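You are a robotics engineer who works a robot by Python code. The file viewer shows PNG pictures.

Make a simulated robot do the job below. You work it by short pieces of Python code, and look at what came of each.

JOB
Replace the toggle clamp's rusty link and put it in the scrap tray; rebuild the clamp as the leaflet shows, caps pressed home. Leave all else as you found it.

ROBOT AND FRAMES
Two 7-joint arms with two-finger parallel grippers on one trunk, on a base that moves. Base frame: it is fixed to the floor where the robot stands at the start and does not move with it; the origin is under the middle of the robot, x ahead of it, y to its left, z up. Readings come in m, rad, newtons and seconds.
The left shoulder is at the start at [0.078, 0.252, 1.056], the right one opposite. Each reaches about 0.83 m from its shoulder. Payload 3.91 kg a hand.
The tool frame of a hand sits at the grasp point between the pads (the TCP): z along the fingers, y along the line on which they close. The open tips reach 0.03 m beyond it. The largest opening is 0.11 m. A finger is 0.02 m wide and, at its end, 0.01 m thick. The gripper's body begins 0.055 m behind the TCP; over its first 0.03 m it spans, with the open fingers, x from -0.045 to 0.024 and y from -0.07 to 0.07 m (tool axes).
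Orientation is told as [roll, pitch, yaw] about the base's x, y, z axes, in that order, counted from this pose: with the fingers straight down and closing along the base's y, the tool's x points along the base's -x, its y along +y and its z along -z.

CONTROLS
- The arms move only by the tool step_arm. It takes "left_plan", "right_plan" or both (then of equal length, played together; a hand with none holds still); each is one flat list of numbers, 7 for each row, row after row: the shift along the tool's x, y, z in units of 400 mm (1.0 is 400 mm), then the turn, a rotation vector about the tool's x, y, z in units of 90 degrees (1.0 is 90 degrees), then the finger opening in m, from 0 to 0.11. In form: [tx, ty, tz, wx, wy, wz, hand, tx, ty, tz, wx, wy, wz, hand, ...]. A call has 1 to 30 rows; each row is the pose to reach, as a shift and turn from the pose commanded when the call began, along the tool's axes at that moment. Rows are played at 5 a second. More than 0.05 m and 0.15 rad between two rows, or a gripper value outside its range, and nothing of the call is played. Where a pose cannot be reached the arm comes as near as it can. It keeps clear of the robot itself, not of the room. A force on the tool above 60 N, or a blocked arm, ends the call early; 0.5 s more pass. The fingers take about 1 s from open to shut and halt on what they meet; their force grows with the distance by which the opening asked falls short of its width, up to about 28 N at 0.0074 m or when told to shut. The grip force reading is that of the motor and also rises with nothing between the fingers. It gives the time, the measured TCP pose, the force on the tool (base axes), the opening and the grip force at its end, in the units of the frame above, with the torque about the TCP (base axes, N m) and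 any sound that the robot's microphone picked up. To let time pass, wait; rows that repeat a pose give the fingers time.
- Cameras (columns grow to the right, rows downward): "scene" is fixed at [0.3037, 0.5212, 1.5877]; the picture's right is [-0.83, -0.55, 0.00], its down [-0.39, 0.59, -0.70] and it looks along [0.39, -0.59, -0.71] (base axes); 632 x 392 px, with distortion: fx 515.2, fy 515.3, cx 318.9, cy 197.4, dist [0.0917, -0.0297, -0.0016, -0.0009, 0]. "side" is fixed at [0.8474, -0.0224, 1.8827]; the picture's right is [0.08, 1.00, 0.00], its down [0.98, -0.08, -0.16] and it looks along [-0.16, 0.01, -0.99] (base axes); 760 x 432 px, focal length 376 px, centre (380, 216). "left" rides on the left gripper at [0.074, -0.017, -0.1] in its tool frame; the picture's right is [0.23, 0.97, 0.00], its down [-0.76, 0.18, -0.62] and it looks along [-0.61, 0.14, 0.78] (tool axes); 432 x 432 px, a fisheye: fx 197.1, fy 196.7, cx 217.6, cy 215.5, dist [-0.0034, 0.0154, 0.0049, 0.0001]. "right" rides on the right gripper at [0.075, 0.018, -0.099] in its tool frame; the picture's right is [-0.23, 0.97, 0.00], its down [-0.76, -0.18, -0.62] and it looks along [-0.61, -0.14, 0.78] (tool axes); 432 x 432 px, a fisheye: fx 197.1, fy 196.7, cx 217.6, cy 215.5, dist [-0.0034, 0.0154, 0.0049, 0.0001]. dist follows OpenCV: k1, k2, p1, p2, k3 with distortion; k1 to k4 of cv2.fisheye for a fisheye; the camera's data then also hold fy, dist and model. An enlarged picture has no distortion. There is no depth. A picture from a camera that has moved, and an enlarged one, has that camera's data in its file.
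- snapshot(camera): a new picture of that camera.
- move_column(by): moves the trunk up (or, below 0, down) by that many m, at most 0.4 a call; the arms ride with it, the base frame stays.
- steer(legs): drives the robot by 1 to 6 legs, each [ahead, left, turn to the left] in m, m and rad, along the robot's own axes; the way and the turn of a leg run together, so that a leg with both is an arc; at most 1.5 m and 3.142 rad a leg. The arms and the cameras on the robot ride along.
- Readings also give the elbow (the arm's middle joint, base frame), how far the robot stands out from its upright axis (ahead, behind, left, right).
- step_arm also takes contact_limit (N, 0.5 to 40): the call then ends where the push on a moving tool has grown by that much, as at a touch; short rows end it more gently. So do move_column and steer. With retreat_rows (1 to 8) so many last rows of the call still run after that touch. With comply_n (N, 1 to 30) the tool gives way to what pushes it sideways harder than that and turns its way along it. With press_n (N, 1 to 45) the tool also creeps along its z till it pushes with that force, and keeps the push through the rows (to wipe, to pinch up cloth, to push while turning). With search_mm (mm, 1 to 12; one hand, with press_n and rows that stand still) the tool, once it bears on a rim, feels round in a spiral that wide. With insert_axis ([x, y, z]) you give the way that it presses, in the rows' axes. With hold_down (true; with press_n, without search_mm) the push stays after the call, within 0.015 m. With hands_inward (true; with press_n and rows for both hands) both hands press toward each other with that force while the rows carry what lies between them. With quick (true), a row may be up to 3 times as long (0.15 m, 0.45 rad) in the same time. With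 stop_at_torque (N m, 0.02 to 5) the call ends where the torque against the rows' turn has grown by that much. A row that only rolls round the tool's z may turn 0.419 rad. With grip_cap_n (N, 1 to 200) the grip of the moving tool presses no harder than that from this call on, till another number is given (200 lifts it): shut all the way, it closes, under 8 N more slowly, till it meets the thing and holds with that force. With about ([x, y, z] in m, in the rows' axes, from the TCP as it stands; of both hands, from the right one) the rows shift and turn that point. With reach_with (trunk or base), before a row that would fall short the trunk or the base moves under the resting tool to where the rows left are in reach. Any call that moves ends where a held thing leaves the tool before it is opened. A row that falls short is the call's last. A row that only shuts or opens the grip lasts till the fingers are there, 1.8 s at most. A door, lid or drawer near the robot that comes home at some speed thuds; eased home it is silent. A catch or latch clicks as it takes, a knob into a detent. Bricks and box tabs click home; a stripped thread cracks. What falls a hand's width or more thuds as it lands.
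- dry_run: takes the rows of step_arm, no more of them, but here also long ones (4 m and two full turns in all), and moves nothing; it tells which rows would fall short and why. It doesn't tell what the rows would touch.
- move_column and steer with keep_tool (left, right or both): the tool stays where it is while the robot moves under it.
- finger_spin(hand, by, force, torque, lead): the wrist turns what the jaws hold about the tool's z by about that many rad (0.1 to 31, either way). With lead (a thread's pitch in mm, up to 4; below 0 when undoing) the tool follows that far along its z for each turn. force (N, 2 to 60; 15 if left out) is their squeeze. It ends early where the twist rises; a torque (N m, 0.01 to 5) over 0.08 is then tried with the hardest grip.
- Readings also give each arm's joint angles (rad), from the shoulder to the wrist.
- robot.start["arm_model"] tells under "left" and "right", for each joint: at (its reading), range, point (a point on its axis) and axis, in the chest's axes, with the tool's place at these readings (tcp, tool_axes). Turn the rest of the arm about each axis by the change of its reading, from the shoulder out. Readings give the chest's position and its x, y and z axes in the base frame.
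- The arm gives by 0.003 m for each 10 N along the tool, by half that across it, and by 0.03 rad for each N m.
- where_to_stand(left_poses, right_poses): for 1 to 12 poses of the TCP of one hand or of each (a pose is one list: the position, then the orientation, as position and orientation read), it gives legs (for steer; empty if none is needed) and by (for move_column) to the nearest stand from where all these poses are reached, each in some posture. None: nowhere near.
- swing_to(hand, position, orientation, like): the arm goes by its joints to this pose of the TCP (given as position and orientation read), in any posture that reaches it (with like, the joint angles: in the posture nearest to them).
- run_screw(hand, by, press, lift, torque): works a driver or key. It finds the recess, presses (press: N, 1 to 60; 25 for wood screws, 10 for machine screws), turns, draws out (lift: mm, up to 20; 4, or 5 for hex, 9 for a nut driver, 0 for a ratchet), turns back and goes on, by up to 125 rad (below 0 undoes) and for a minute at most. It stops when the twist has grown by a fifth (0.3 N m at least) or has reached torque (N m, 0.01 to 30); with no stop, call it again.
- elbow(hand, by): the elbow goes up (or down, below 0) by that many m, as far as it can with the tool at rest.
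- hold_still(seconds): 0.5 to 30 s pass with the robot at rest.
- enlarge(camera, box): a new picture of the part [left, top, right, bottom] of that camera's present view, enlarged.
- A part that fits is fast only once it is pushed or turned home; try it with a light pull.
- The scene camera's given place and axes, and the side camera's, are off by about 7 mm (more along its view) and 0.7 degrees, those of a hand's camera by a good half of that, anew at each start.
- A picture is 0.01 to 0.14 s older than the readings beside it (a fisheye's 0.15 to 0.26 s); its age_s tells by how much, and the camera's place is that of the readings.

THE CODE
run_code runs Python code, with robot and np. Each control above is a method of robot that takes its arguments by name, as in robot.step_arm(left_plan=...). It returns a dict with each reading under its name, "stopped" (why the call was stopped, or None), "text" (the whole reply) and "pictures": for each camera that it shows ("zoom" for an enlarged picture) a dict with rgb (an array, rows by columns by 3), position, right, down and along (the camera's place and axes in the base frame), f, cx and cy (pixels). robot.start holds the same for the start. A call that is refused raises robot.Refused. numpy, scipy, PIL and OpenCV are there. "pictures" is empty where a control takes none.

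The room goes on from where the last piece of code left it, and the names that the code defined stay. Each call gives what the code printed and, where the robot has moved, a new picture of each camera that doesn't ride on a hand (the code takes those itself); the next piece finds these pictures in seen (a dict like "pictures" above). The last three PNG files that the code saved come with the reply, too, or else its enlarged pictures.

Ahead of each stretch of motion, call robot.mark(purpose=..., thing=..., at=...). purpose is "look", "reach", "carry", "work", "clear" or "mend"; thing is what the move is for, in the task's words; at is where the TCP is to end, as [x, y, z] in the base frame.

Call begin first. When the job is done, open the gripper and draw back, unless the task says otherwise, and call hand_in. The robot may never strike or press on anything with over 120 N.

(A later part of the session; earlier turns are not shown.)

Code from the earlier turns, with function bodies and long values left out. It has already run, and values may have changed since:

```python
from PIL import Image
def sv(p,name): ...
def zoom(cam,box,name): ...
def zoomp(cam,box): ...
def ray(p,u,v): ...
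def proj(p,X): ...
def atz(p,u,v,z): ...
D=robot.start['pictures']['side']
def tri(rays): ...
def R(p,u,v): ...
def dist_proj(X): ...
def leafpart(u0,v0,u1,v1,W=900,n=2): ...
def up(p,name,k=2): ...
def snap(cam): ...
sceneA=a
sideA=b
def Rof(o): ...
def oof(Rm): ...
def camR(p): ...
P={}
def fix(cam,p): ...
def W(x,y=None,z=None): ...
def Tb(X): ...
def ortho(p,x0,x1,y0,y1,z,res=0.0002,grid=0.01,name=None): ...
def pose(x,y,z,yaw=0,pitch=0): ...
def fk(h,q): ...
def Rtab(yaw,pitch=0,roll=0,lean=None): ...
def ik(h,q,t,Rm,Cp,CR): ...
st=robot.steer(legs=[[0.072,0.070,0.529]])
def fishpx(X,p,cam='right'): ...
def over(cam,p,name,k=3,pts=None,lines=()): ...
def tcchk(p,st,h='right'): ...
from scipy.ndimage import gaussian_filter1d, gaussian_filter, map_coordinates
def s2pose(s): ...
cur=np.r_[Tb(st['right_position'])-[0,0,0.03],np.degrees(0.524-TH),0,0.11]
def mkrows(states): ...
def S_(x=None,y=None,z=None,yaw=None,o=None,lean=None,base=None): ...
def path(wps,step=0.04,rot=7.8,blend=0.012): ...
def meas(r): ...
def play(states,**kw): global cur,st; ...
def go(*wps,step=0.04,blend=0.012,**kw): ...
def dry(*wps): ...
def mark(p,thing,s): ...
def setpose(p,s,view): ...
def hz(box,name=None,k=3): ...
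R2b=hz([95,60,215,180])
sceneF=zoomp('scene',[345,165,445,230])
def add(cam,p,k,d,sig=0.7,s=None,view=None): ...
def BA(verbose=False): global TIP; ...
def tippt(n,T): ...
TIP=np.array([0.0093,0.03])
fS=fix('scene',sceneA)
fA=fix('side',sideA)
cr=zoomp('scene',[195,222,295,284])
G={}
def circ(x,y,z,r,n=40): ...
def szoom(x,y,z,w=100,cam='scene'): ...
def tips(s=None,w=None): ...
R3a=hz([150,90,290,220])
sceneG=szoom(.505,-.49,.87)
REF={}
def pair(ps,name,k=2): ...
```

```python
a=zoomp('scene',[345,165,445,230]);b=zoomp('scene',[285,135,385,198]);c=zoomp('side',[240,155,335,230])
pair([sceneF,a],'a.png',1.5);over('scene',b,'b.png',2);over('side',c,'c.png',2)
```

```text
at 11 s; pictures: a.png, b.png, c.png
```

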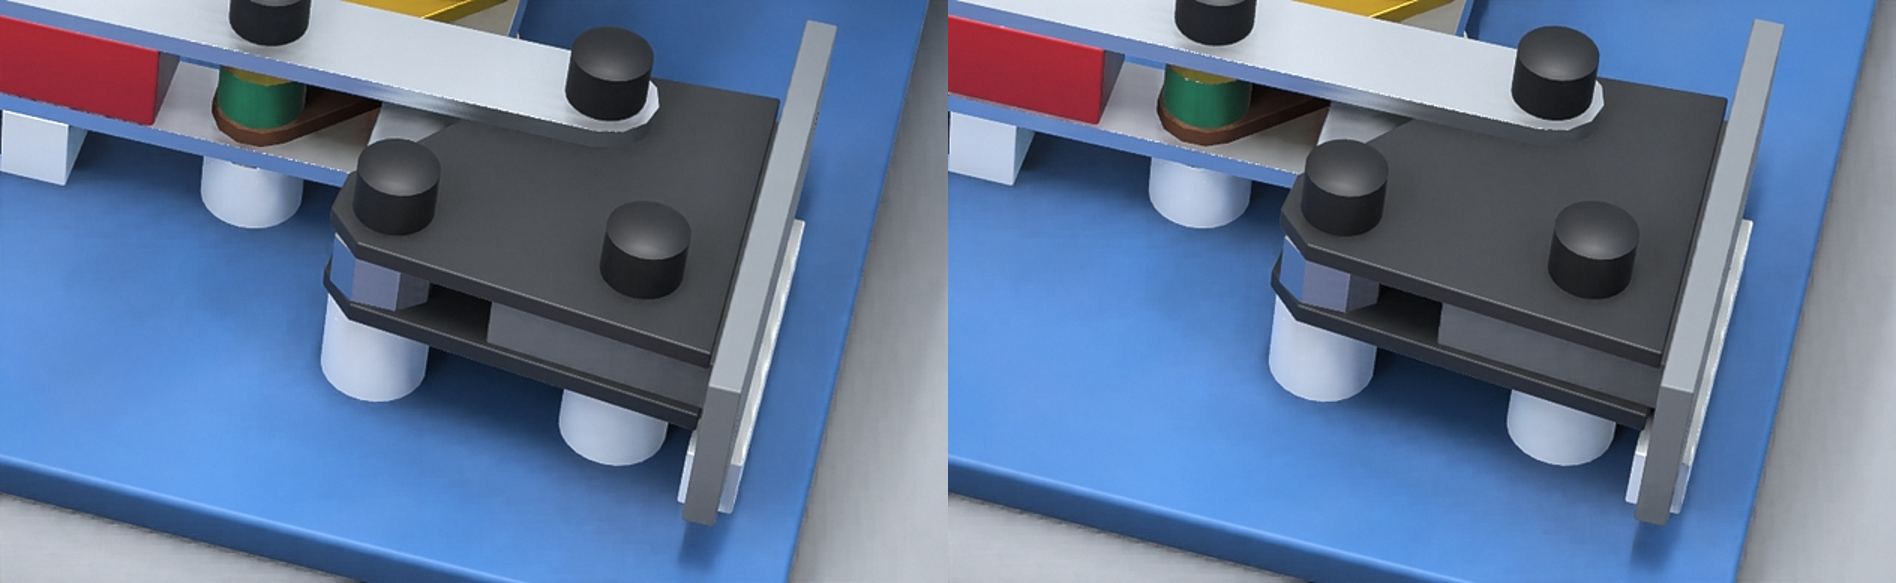

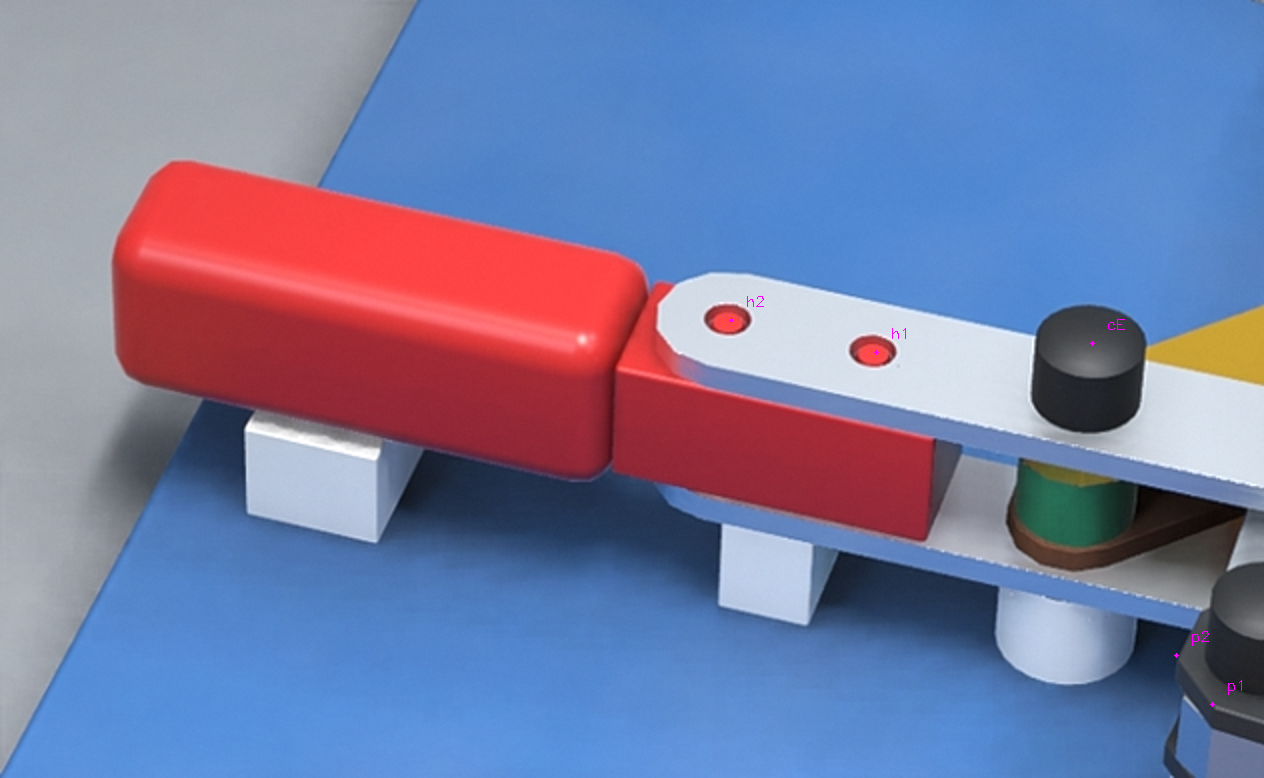

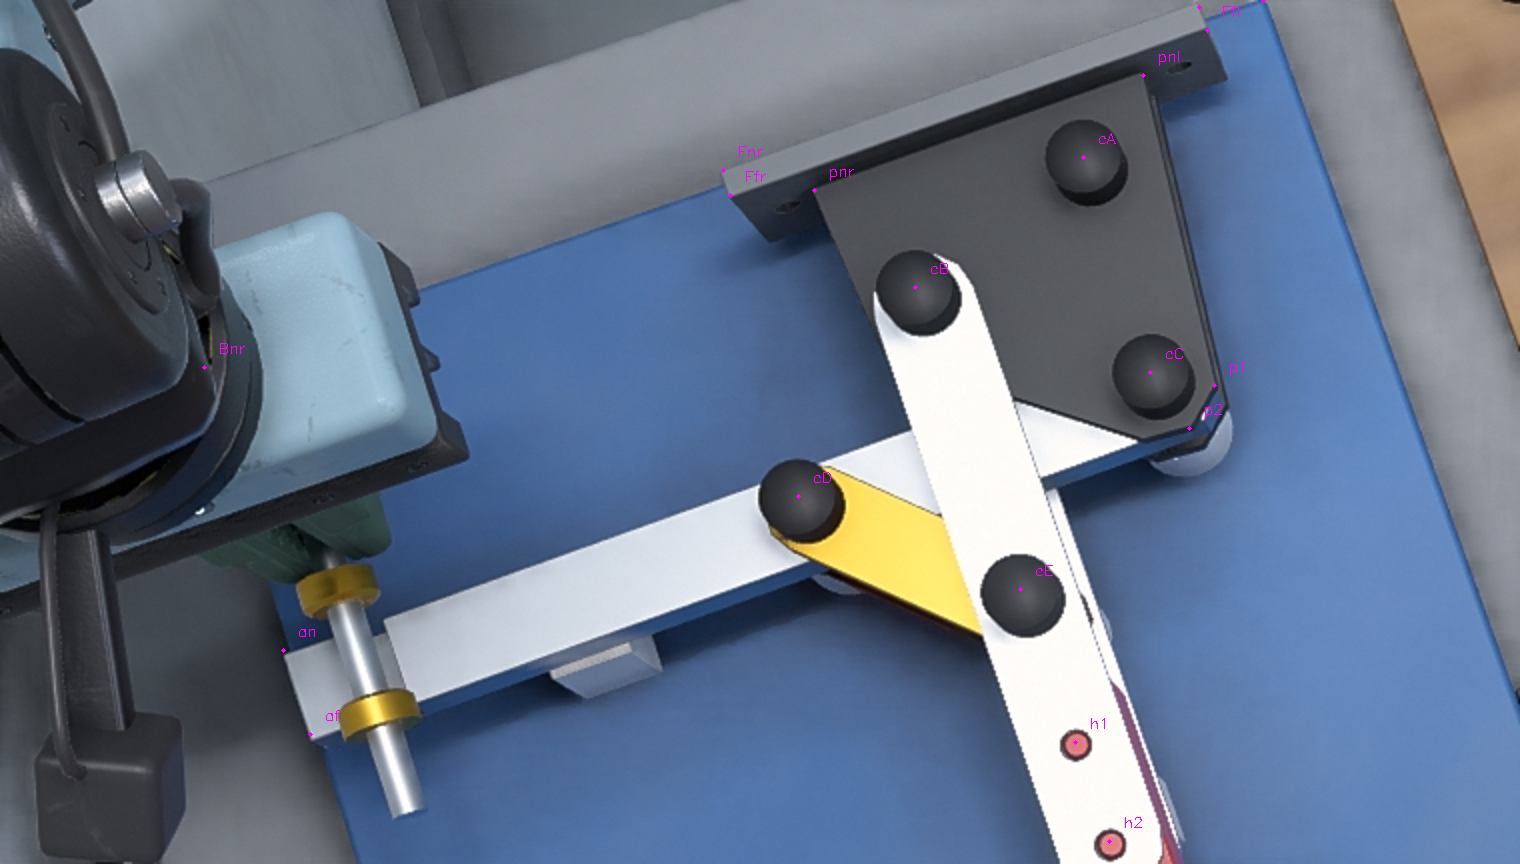

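```python
old=REF['spindle']
for z in (.8635,.868,.872,.876,.88,.885):
    p=setpose(dict(old),S_(z=z),9);print(z,proj(fix('right',p),P['Bnr'])*2)
REF['spindle']=hz([150,90,290,220]);print(old['age_s'],REF['spindle']['age_s'])
pair([REF['spindle0'],old,REF['spindle']],'a.png',2)
b=szoom(.52,-.43,.86);over('scene',b,'b.png',2)
```

```text
0.8635 [627.8859 797.4222]
0.868 [624.4284 784.1798]
0.872 [621.4508 772.7751]
0.876 [618.559  761.6996]
0.88 [615.7496 750.9393]
0.885 [612.3482 737.9119]
0.163 0.17
at 11 s; pictures: b.png
```

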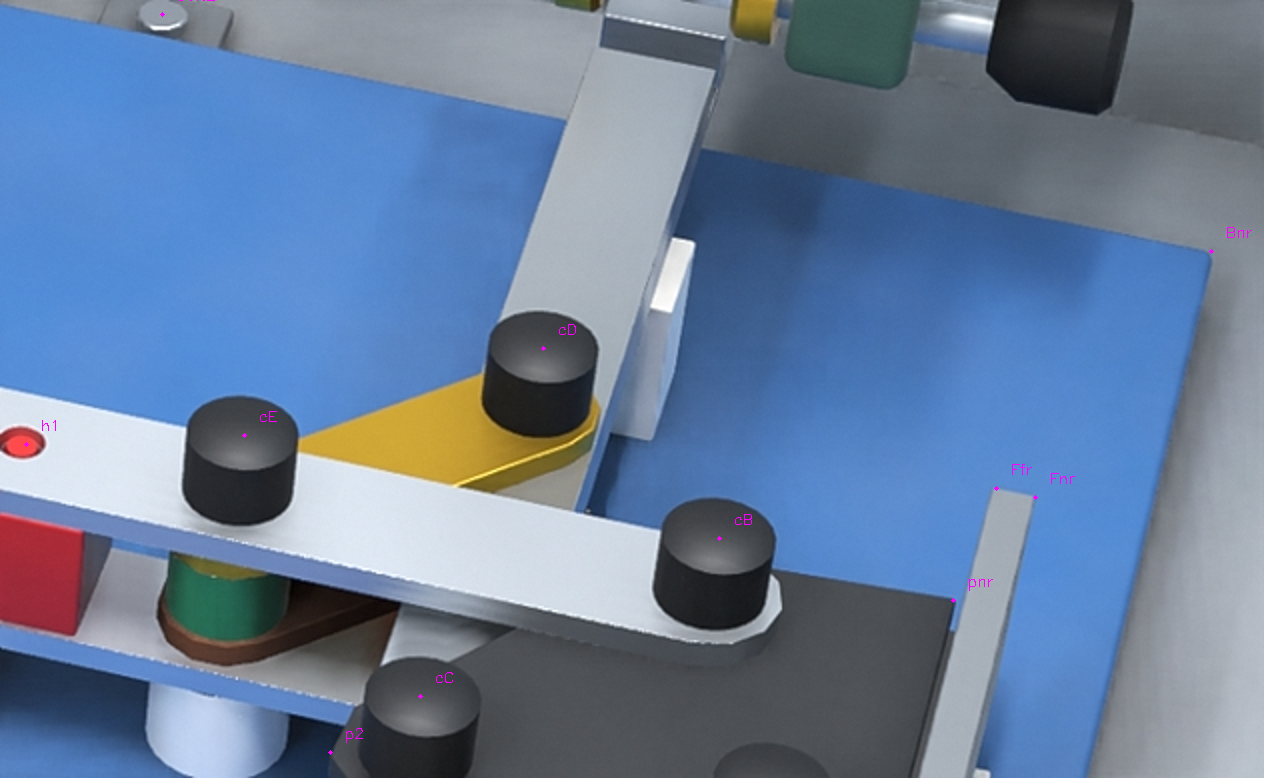

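View /workdir/runs/start0/a.png

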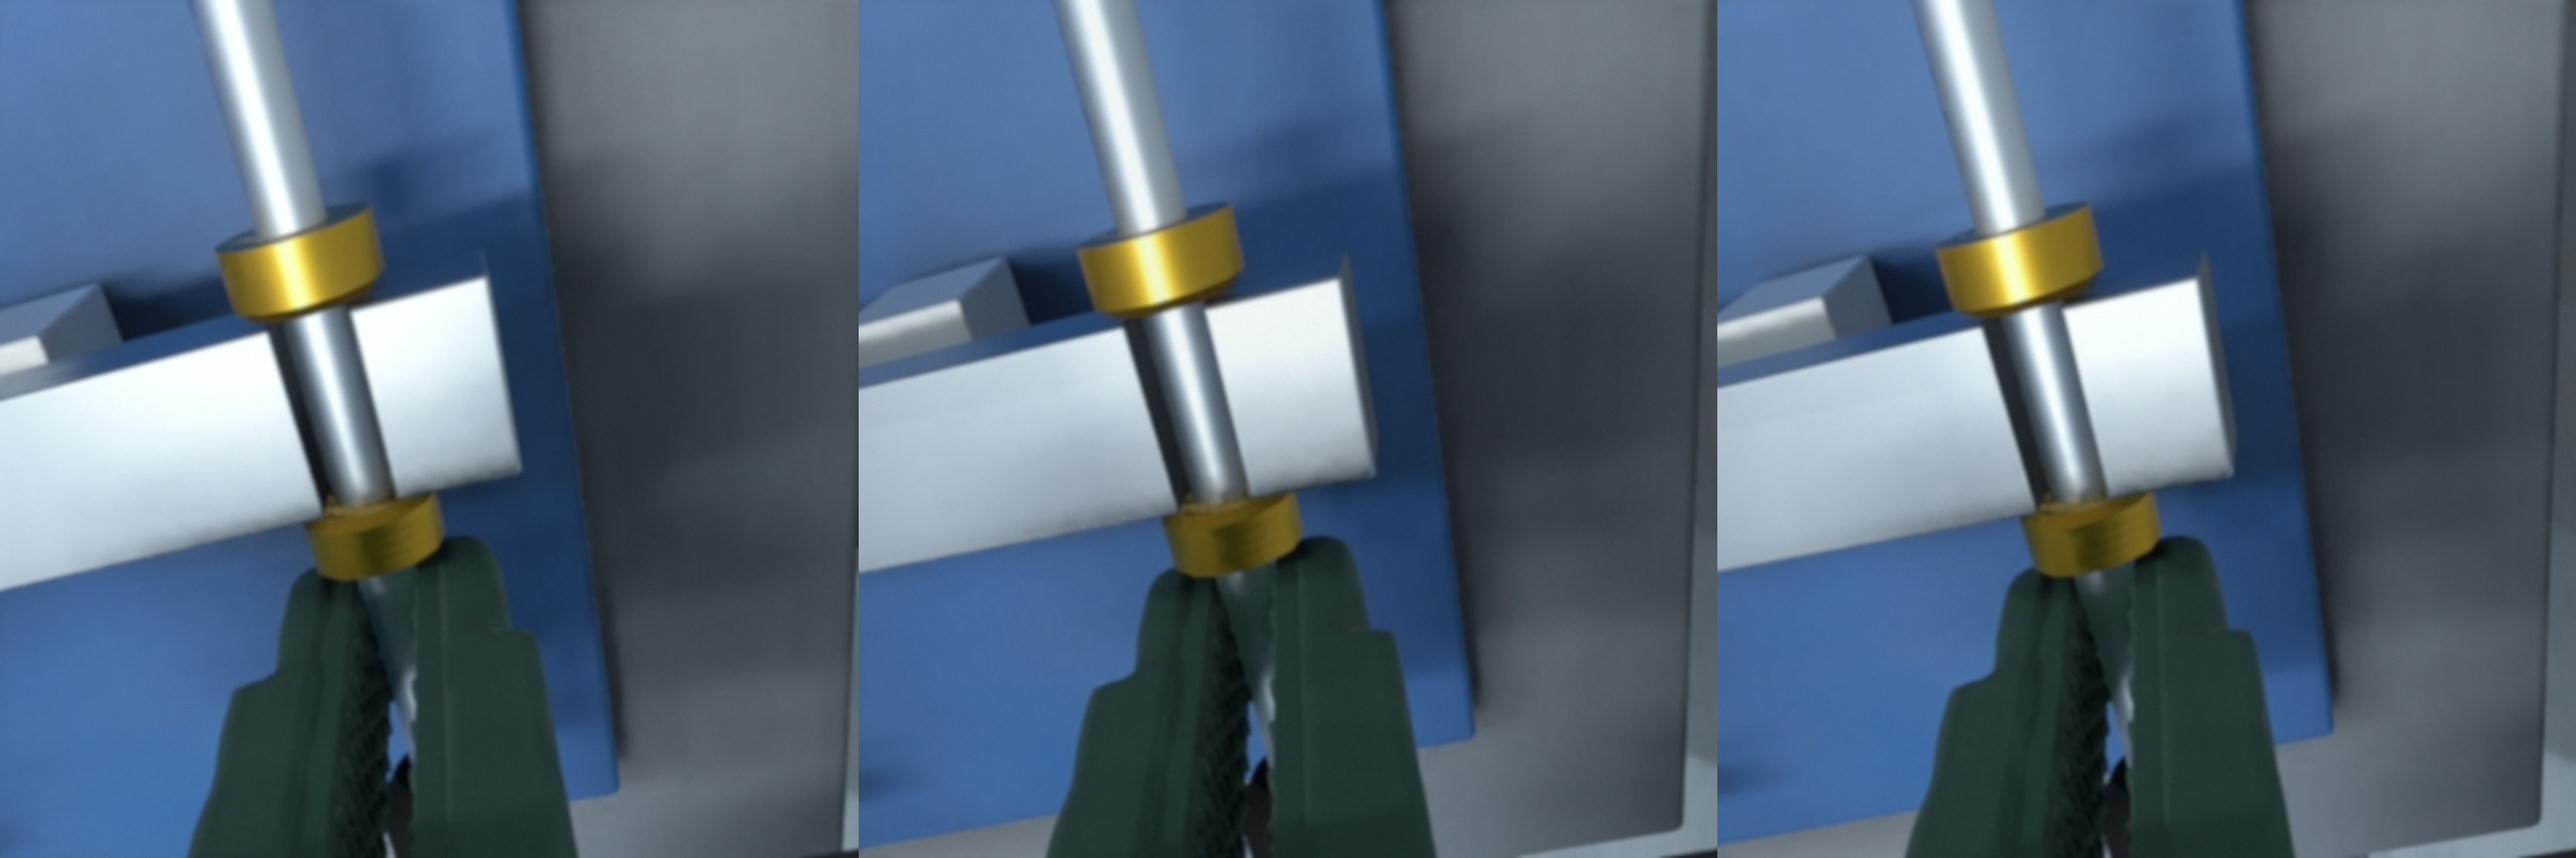

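```python
PK={}
PK['spindle']=S_(.719,-.1022,.8345,-180,0)
go(S_(.50,-.49,.925),S_(.70,-.15,.92),S_(z=.88,base=PK['spindle']),S_(z=.848,base=PK['spindle']))
R4a=hz([150,90,290,220]);print(over('right',R4a,'a.png',pts={**P}))
sceneH=szoom(.735,-.102,.845);print(over('scene',sceneH,'b.png',2,pts={**P}))
```

```text
t14.9 cmd [   0.719    -0.1022    0.848  -180.        0.        0.    ] err mm [ 2.   0.9 -0.5] deg [ 0.17 -0.11  0.  ] F [-0.5  0.5 -0.6] T [0.   0.   0.02] w 0.0069 28.3 elb [ 0.503 -0.318  1.033]
    ["right joints allow a turn about the tool's z of: [2.094, -3.84]"]
{'k1l': (571, 1070), 'k1r': (729, 1041), 'k2l': (324, 256), 'k2r': (539, 198)}
{'k1l': (796, 434), 'k1r': (842, 348), 'k2l': (325, 305), 'k2r': (375, 222)}
at 15 s; pictures: scene, side, a.png, b.png
```

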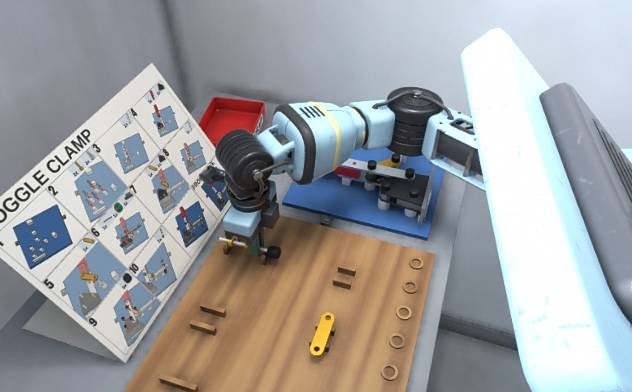

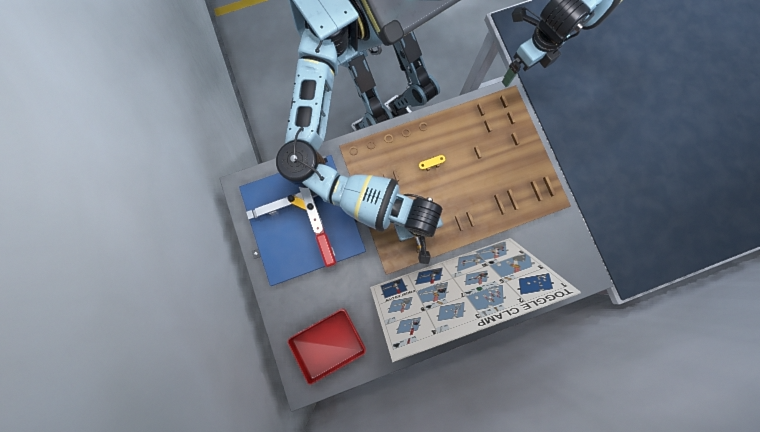

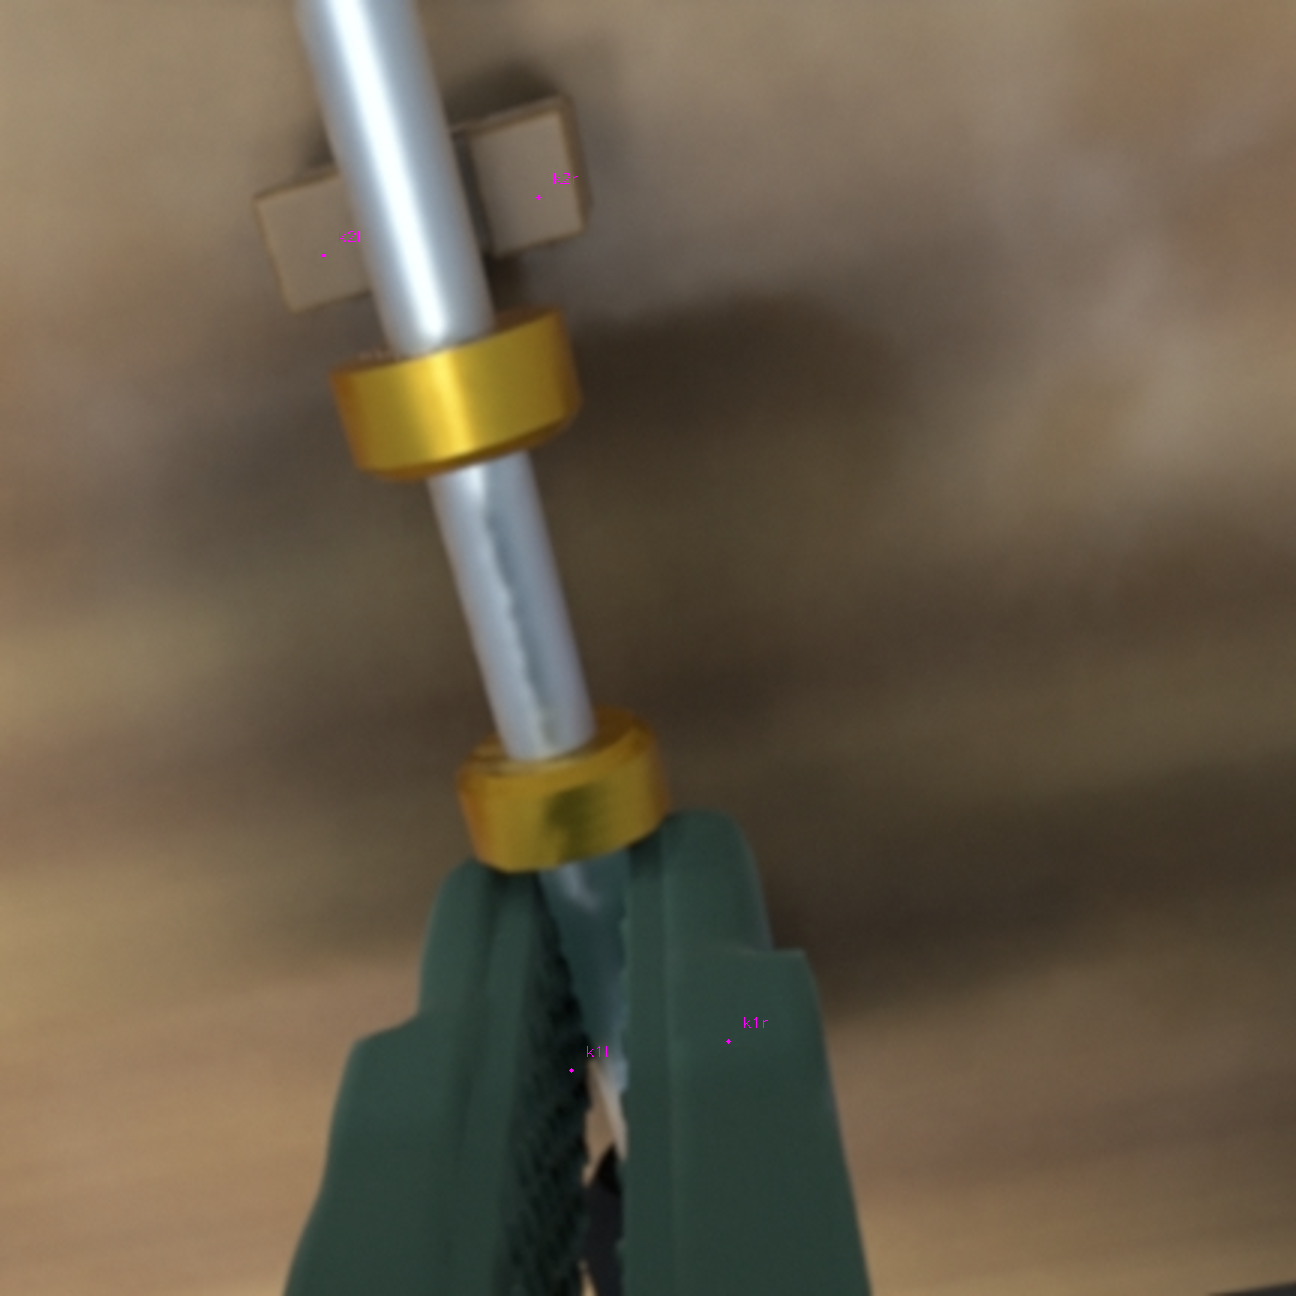

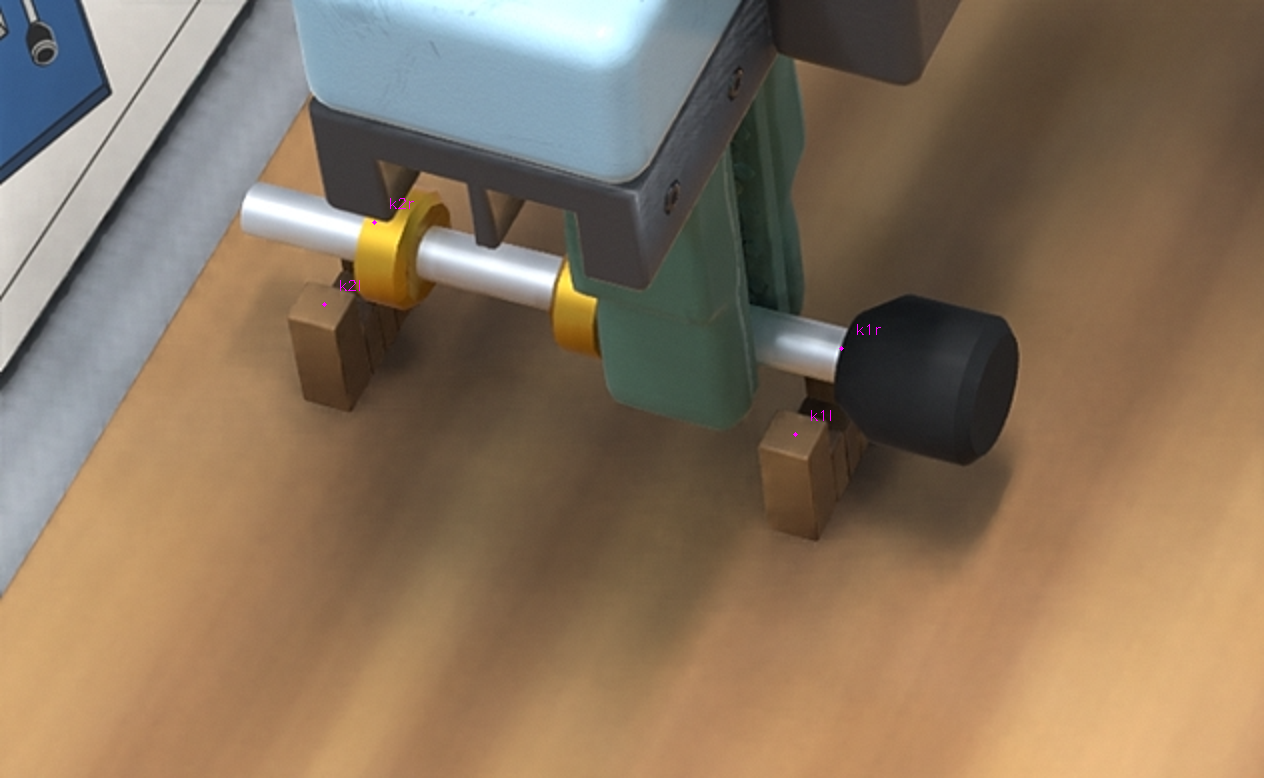

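```python
add('right',R4a,3,{'k2r':(527,182),'k2l':(321,243)},1.2)
PK['spindle']=S_(.7197,-.1019,.8348,-180,0)
go(PK['spindle'],step=0.015,contact_limit=8)
REF['spindleP']=hz([150,90,290,220])
pair([REF['spindleP'],szoom(.735,-.102,.845)],'a.png',1.4)
```

```text
t16.0 cmd [   0.7197   -0.1019    0.8348 -180.        0.        0.    ] err mm [1.1 1.2 0.9] deg [ 0.17 -0.4   0.01] F [-0.1  0.5  1.4] T [ 0.04 -0.13  0.01] w 0.007 28.2 elb [ 0.5   -0.32   1.032]
    ["right joints allow a turn about the tool's z of: [2.094, -3.84]"]
at 16 s; pictures: scene, side, a.png
```

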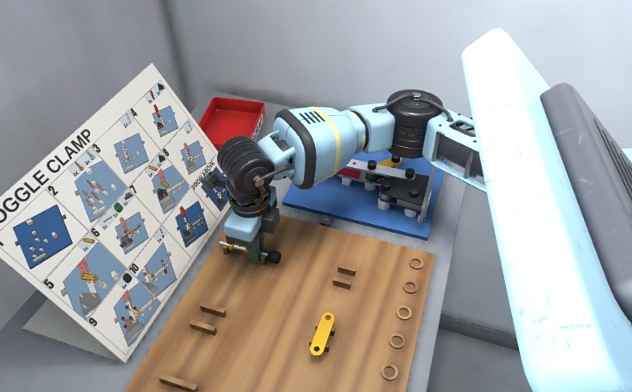

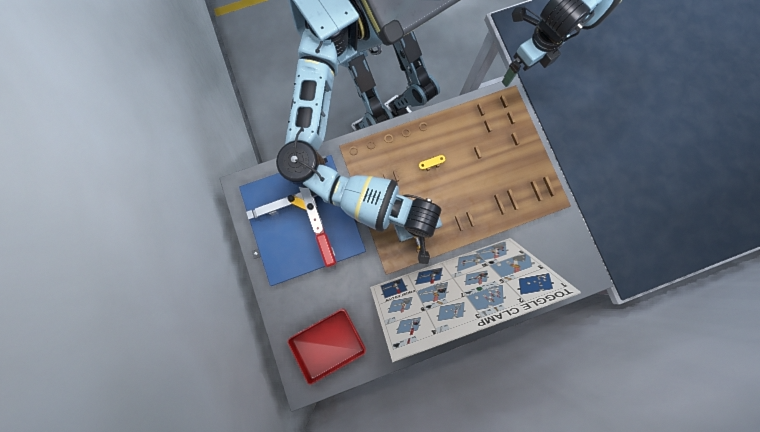

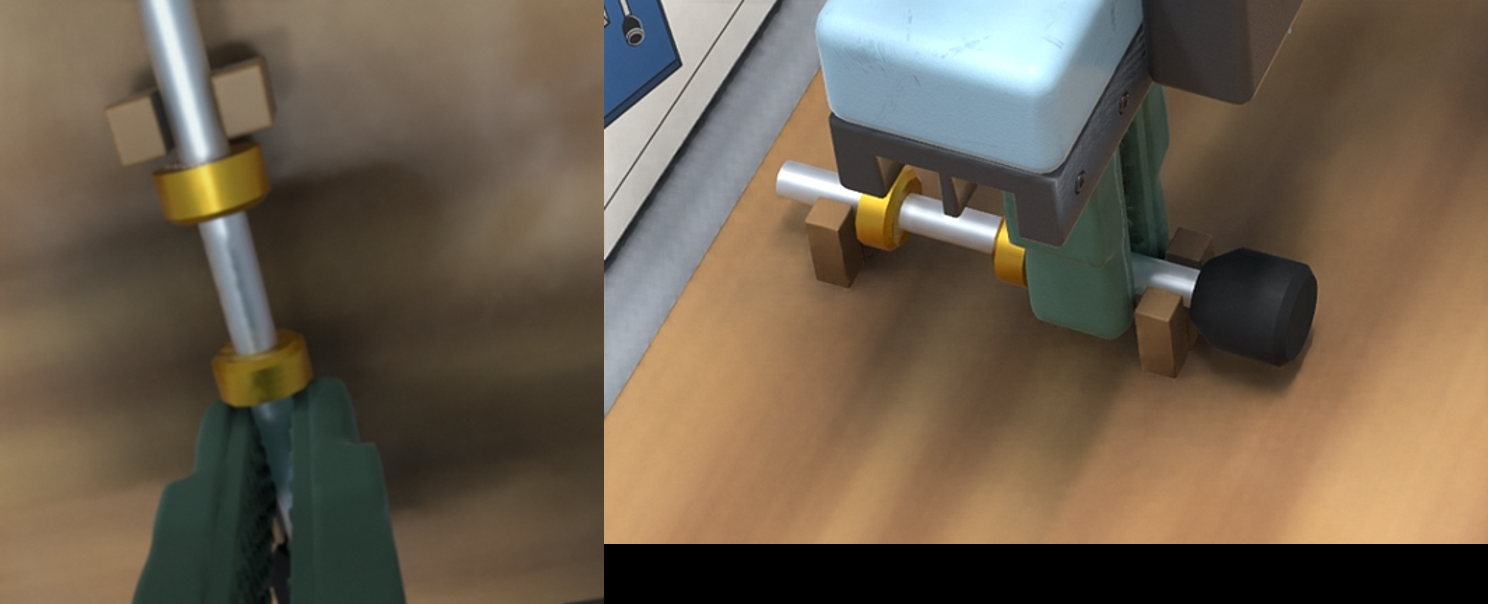

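```python
def grads(p,sig=1.0):
    im=np.sqrt(p['rgb'].astype(float)+8)
    return [(gaussian_filter(im[...,c],sig,order=(0,1)),gaussian_filter(im[...,c],sig,order=(1,0))) for c in range(3)]
def escore(g,curves,sat=0.25):
    tot=0
    for uv in curves:
        m=(uv[1:]+uv[:-1])/2-0.5;d=uv[1:]-uv[:-1];n=np.stack([d[:,1],-d[:,0]],1)/(np.linalg.norm(d,axis=1)[:,None]+1e-9)
        e=np.sqrt(sum((map_coordinates(gx,m[:,::-1].T,order=1)*n[:,0]+map_coordinates(gy,m[:,::-1].T,order=1)*n[:,1])**2 for gx,gy in g))
        tot+=np.sum(np.log1p(e/sat))
    return tot
from scipy.optimize import minimize
def efit(views,model,x0,span=0.003,n=13,free=None):
    V=[(fix(c,p),grads(p)) for c,p in views];x0=np.array(x0,float)
    f=lambda x:-sum(escore(g,[proj(q,L) for L in model(x,q)]) for q,g in V)
    best=None
    for a in np.linspace(-span,span,n):
        for b in np.linspace(-span,span,n):
            x=x0.copy();x[0]+=a;x[1]+=b;v=f(x)
            if best is None or v<best[0]:best=(v,x)
    x=best[1];k=len(x)
    r=minimize(f,x,method='Nelder-Mead',options=dict(initial_simplex=np.vstack([x,x+np.eye(k)*0.0003]),xatol=1e-5,fatol=1e-3));return r.x
def cyl(x,y,z,r,h,q):
    c=Tb(q['position']);a0=np.arctan2(c[1]-y,c[0]-x);a=np.linspace(a0-1.2,a0+1.2,20)
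    return [circ(x,y,z,r,60),W(np.stack([x+r*np.cos(a),y+r*np.sin(a),0*a+z-h],1))]
def show(views,model,x,name,k=(2,1.4),pts={}):
    ims=[]
    for (c,p) in views:
        over(c,p,'_t.jpg',2,pts=pts,lines=model(x,fix(c,p)) if model else ());im=Image.open('_t.jpg');s=700/im.height;ims.append(np.array(im.resize((int(im.width*s),700),Image.BICUBIC)))
    Image.fromarray(np.concatenate(ims,1)).save(name)
mark('clear','spindle',S_(z=.88))
play([S_(o=.028)])
CAP={n:Tb(P['c'+n]) for n in 'ABCDE'}
g=S_(CAP['A'][0]+.0004,CAP['A'][1]+.0005,.8838,-180,.028)
mark('reach','cap',g)
go(S_(z=.875),S_(.66,-.15,.915),S_(z=.92,base=g),g)
h=hz([160,115,280,225]);s=szoom(*CAP['A'])
m=lambda x,q:cyl(x[0],x[1],x[2],x[3],.012,q)
print(efit([('scene',sceneF),('side',sideA),('right',R2b)],m,[*CAP['A'],.009]))
m=lambda x,q:cyl(x[0],x[1],CAP['A'][2],.009,.012,q)
x=efit([('right',h)],m,CAP['A'][:2]);print(x,cur)
show([('right',h),('scene',s)],m,x,'a.png',pts=tips())
```

```text
t16.6 cmd [   0.7197   -0.1019    0.8348 -180.        0.        0.028 ] err mm [ 0.5  0.5 -1.3] deg [ 0.    0.   -0.05] F [ 0.5 -0.4  0. ] T [-0.    0.03  0.01] w 0.0277 0.1 elb [ 0.505 -0.319  1.031]
    ["right joints allow a turn about the tool's z of: [2.094, -3.84]"]
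t19.5 cmd [   0.4735   -0.2993    0.8838 -180.        0.        0.028 ] err mm [-0.9  0.6 -0.2] deg [ 0.    0.   -0.05] F [ 0.1 -0.5  0.3] T [-0.   -0.05 -0.02] w 0.0277 0.0 elb [ 0.232 -0.487  1.064]
    ["right joints allow a turn about the tool's z of: [2.269, -3.665]"]
[ 0.4729 -0.2999  0.8935  0.0089]
[ 0.4736 -0.299 ] [   0.4735   -0.2993    0.8838 -180.        0.        0.028 ]
at 20 s; pictures: scene, side, a.png
```

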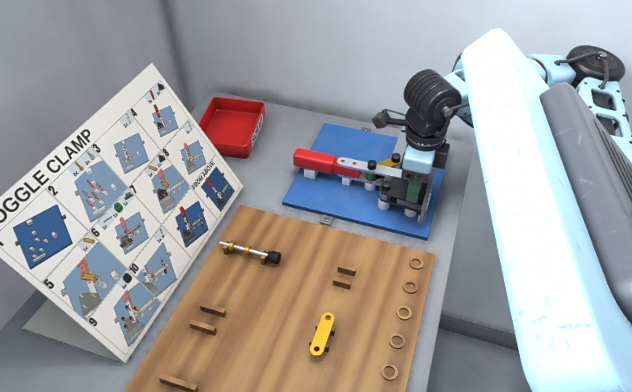

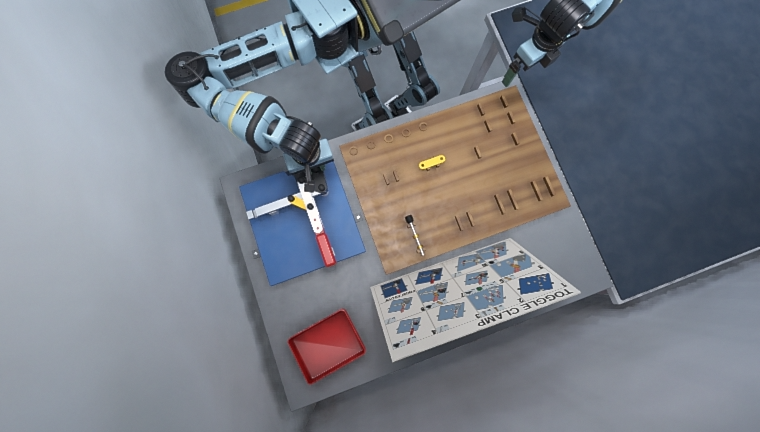

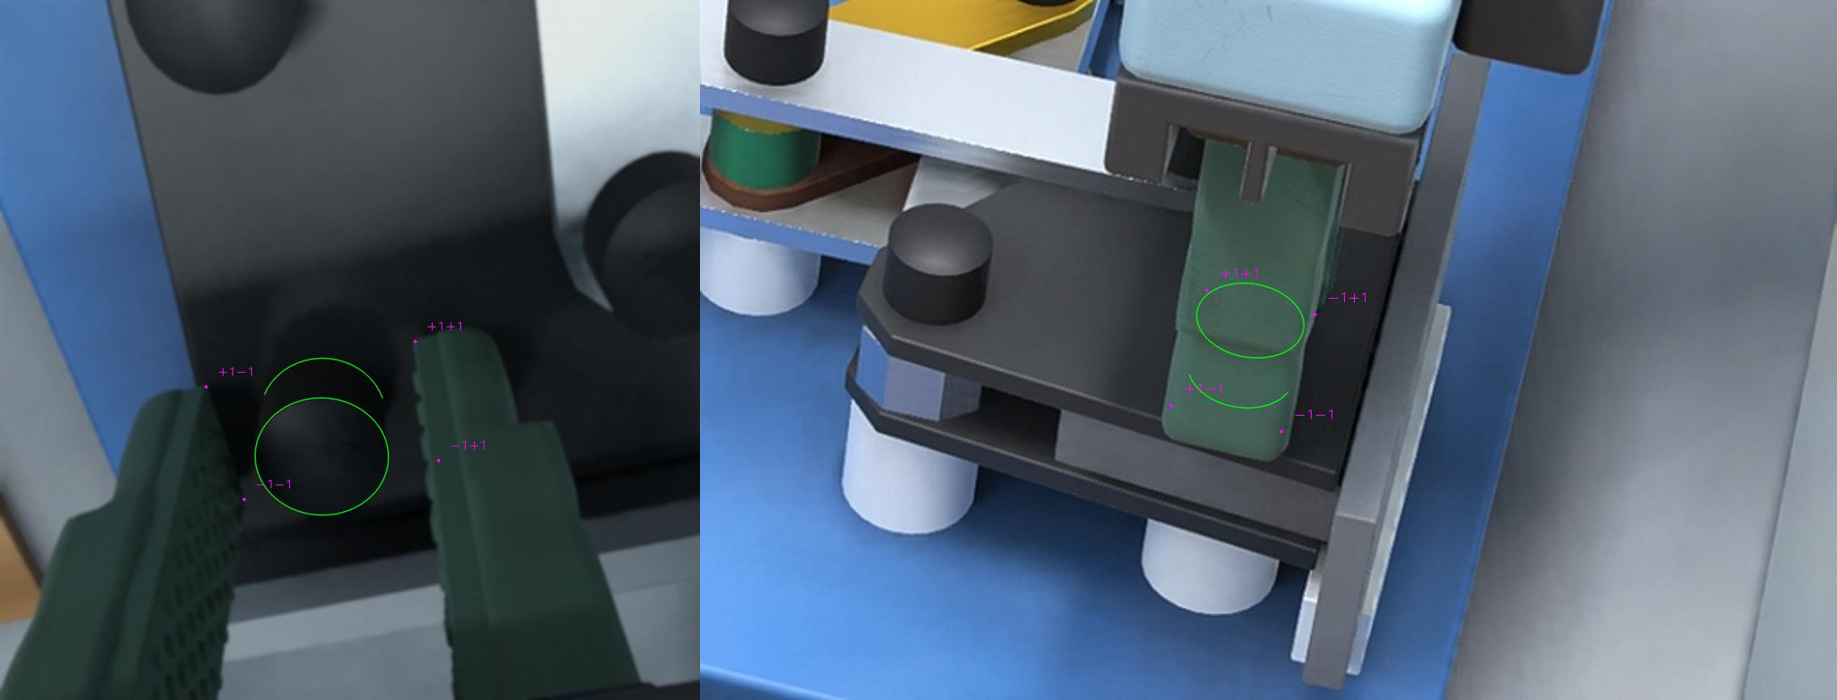

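```python
G['A']=S_(x[0],x[1],o=0)
play([G['A']]);REF['A0']=hz([160,115,280,225]);s0=szoom(*CAP['A'])
mark('work','cap',S_(z=.8883))
play([S_(z=.8838+d) for d in (.001,.002,.003,.004,.0045,.0045,.0045)])
s1=szoom(*CAP['A']);pair([s0,s1],'a.png',1.5)
```

```text
t20.1 cmd [   0.4736   -0.299     0.8838 -180.        0.        0.    ] err mm [ 1.  -0.3  0.6] deg [-0.11  0.   -0.05] F [-1.7 -1.7  0.2] T [-0.1   0.04 -0.04] w 0.0169 28.4 elb [ 0.235 -0.487  1.064]
    ["right joints allow a turn about the tool's z of: [2.269, -3.665]"]
t22.0 cmd [   0.4736   -0.299     0.8883 -180.        0.        0.    ] err mm [ 0.9 -0.3 -0.5] deg [ 0.    0.   -0.05] F [-0.3  0.4 -0.4] T [ 0.03 -0.01 -0.01] w 0.0169 27.9 elb [ 0.235 -0.487  1.064]
    ["right joints allow a turn about the tool's z of: [2.269, -3.665]", 'heard: pop']
at 22 s; pictures: scene, side, a.png
```

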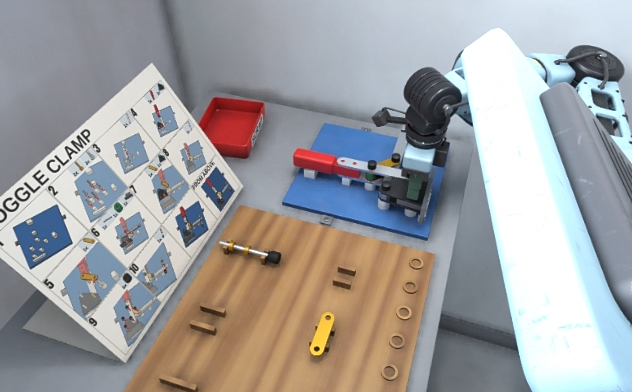

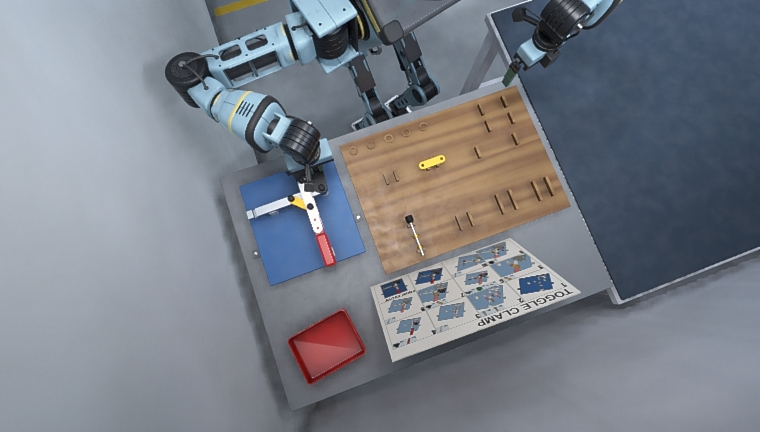

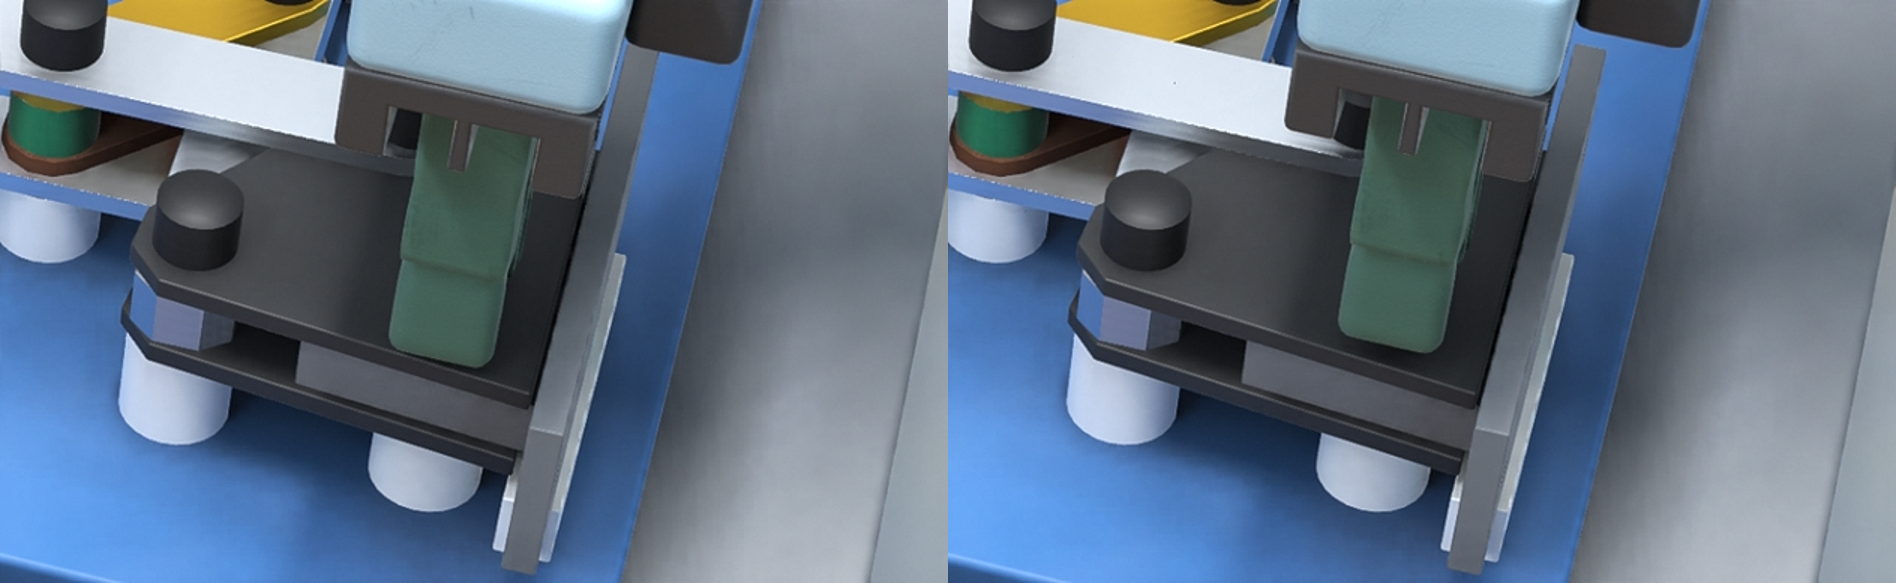

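```python
for n,xx in zip('ACBED',(.50,.535,.57,.605,.64)):PK[n]=S_(xx,-.185,.828,-180,0)
mark('carry','cap',PK['A'])
go(S_(z=.915),S_(z=.905,base=PK['A']),S_(z=.834,base=PK['A']),blend=0.008)
play([S_(z=.831),S_(z=.829),PK['A']],contact_limit=8)
h=hz([160,115,280,225]);pair([REF['A0'],h,szoom(*CAP['A'])],'a.png',1.4)
```

```text
t24.1 cmd [   0.5     -0.185    0.834 -180.       0.       0.   ] err mm [-0.2 -0.2 -1.5] deg [ 0.    0.   -0.05] F [-0.5  0.5  1.2] T [-0.02 -0.04  0.  ] w 0.0169 27.4 elb [ 0.356 -0.459  1.046]
    ["right joints allow a turn about the tool's z of: [1.745, -4.189]"]
t25.2 cmd [   0.5     -0.185    0.828 -180.       0.       0.   ] err mm [-0.2 -0.4  0.5] deg [-0.11  0.   -0.05] F [-1.   0.3  3.1] T [-0.03  0.03 -0.02] w 0.0169 28.2 elb [ 0.355 -0.453  1.047]
    ["right joints allow a turn about the tool's z of: [1.745, -4.189]"]
at 25 s; pictures: scene, side
```

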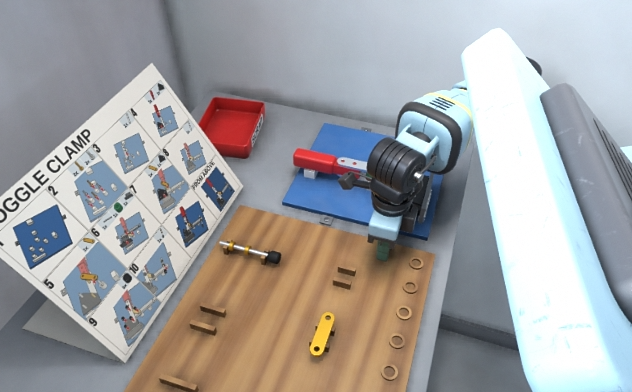

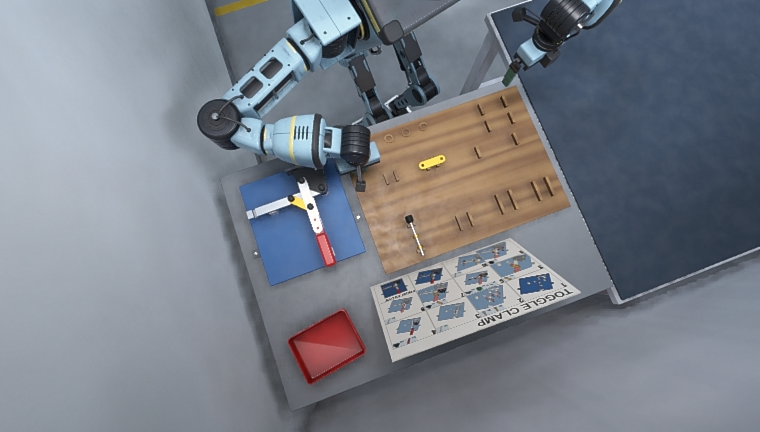

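```python
HB=[160,115,280,225]
def heard(): return [l for l in st['text'].split('\n') if l.startswith('heard')]
def release(thing,o):
    mark('clear',thing,cur);play([S_(o=o)])
def cap_pull(n):
    c=CAP[n];g=S_(c[0]+.0006,c[1]+.0007,c[2]-.0097,-180,.028)
    mark('reach','cap',g)
    go(S_(z=.905),S_(z=.92,base=g),g,blend=0.008)
    h=hz(HB);m=lambda x,q:cyl(x[0],x[1],c[2],.009,.012,q);x=efit([('right',h)],m,c[:2]);print('fit',n,x,(x-cur[:2])*1e3)
    show([('right',h)],m,x,'a.png',pts=tips())
    assert np.linalg.norm(x-cur[:2])<0.002
    G[n]=S_(x[0],x[1],o=0);play([G[n]]);REF[n+'0']=hz(HB)
    mark('work','cap',S_(z=cur[2]+.0045));z=cur[2]
    play([S_(z=z+d) for d in (.001,.002,.003,.004,.0045)])
    return any('pop' in l for l in heard()) and st['right_force'][2]>-2
def cap_park(n):
    PK[n][2]=.8285
    mark('carry','cap',PK[n])
    go(S_(z=.92),S_(z=.905,base=PK[n]),S_(z=.834,base=PK[n]),blend=0.008)
    play([S_(z=.831),S_(z=.8292),PK[n]],contact_limit=8);REF[n+'P']=hz(HB)
release('cap',.028)
ok=cap_pull('C');print(ok)
if ok:cap_park('C')
over('scene',szoom(.52,-.33,.88),'b.png',2)
```

```text
t25.7 cmd [   0.5     -0.185    0.828 -180.       0.       0.028] err mm [ 1.1  0.4 -0.7] deg [-0.11  0.   -0.05] F [ 0.   0.1 -0.5] T [-0.01  0.03  0.  ] w 0.028 0.0 elb [ 0.355 -0.453  1.047]
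    ["right joints allow a turn about the tool's z of: [1.745, -4.189]"]
t27.8 cmd [   0.5287   -0.3009    0.8838 -180.        0.        0.028 ] err mm [0.1 0.  0.5] deg [-0.11  0.   -0.05] F [1.  0.5 0.3] T [-0.05 -0.02  0.  ] w 0.028 0.2 elb [ 0.284 -0.479  1.065]
    ["right joints allow a turn about the tool's z of: [2.269, -3.665]"]
fit C [ 0.5287 -0.3   ] [-0.0666  0.845 ]
t28.3 cmd [   0.5287   -0.3       0.8838 -180.        0.        0.    ] err mm [ 0.3 -0.7  0.3] deg [-0.17 -0.06 -0.11] F [ 0.9 -1.3  1.4] T [-0.02 -0.05  0.01] w 0.0172 28.0 elb [ 0.284 -0.479  1.065]
    ["right joints allow a turn about the tool's z of: [2.269, -3.665]"]
t29.5 cmd [   0.5287   -0.3       0.8883 -180.        0.        0.    ] err mm [ 1.4 -1.7 -4.8] deg [-0.23  0.06  0.12] F [ 0.  -2.5 -7.2] T [-0.13 -0.04  0.02] w 0.0172 28.0 elb [ 0.283 -0.481  1.063]
    ["right joints allow a turn about the tool's z of: [2.269, -3.665]"]
False
at 30 s; pictures: scene, side, a.png, b.png
```

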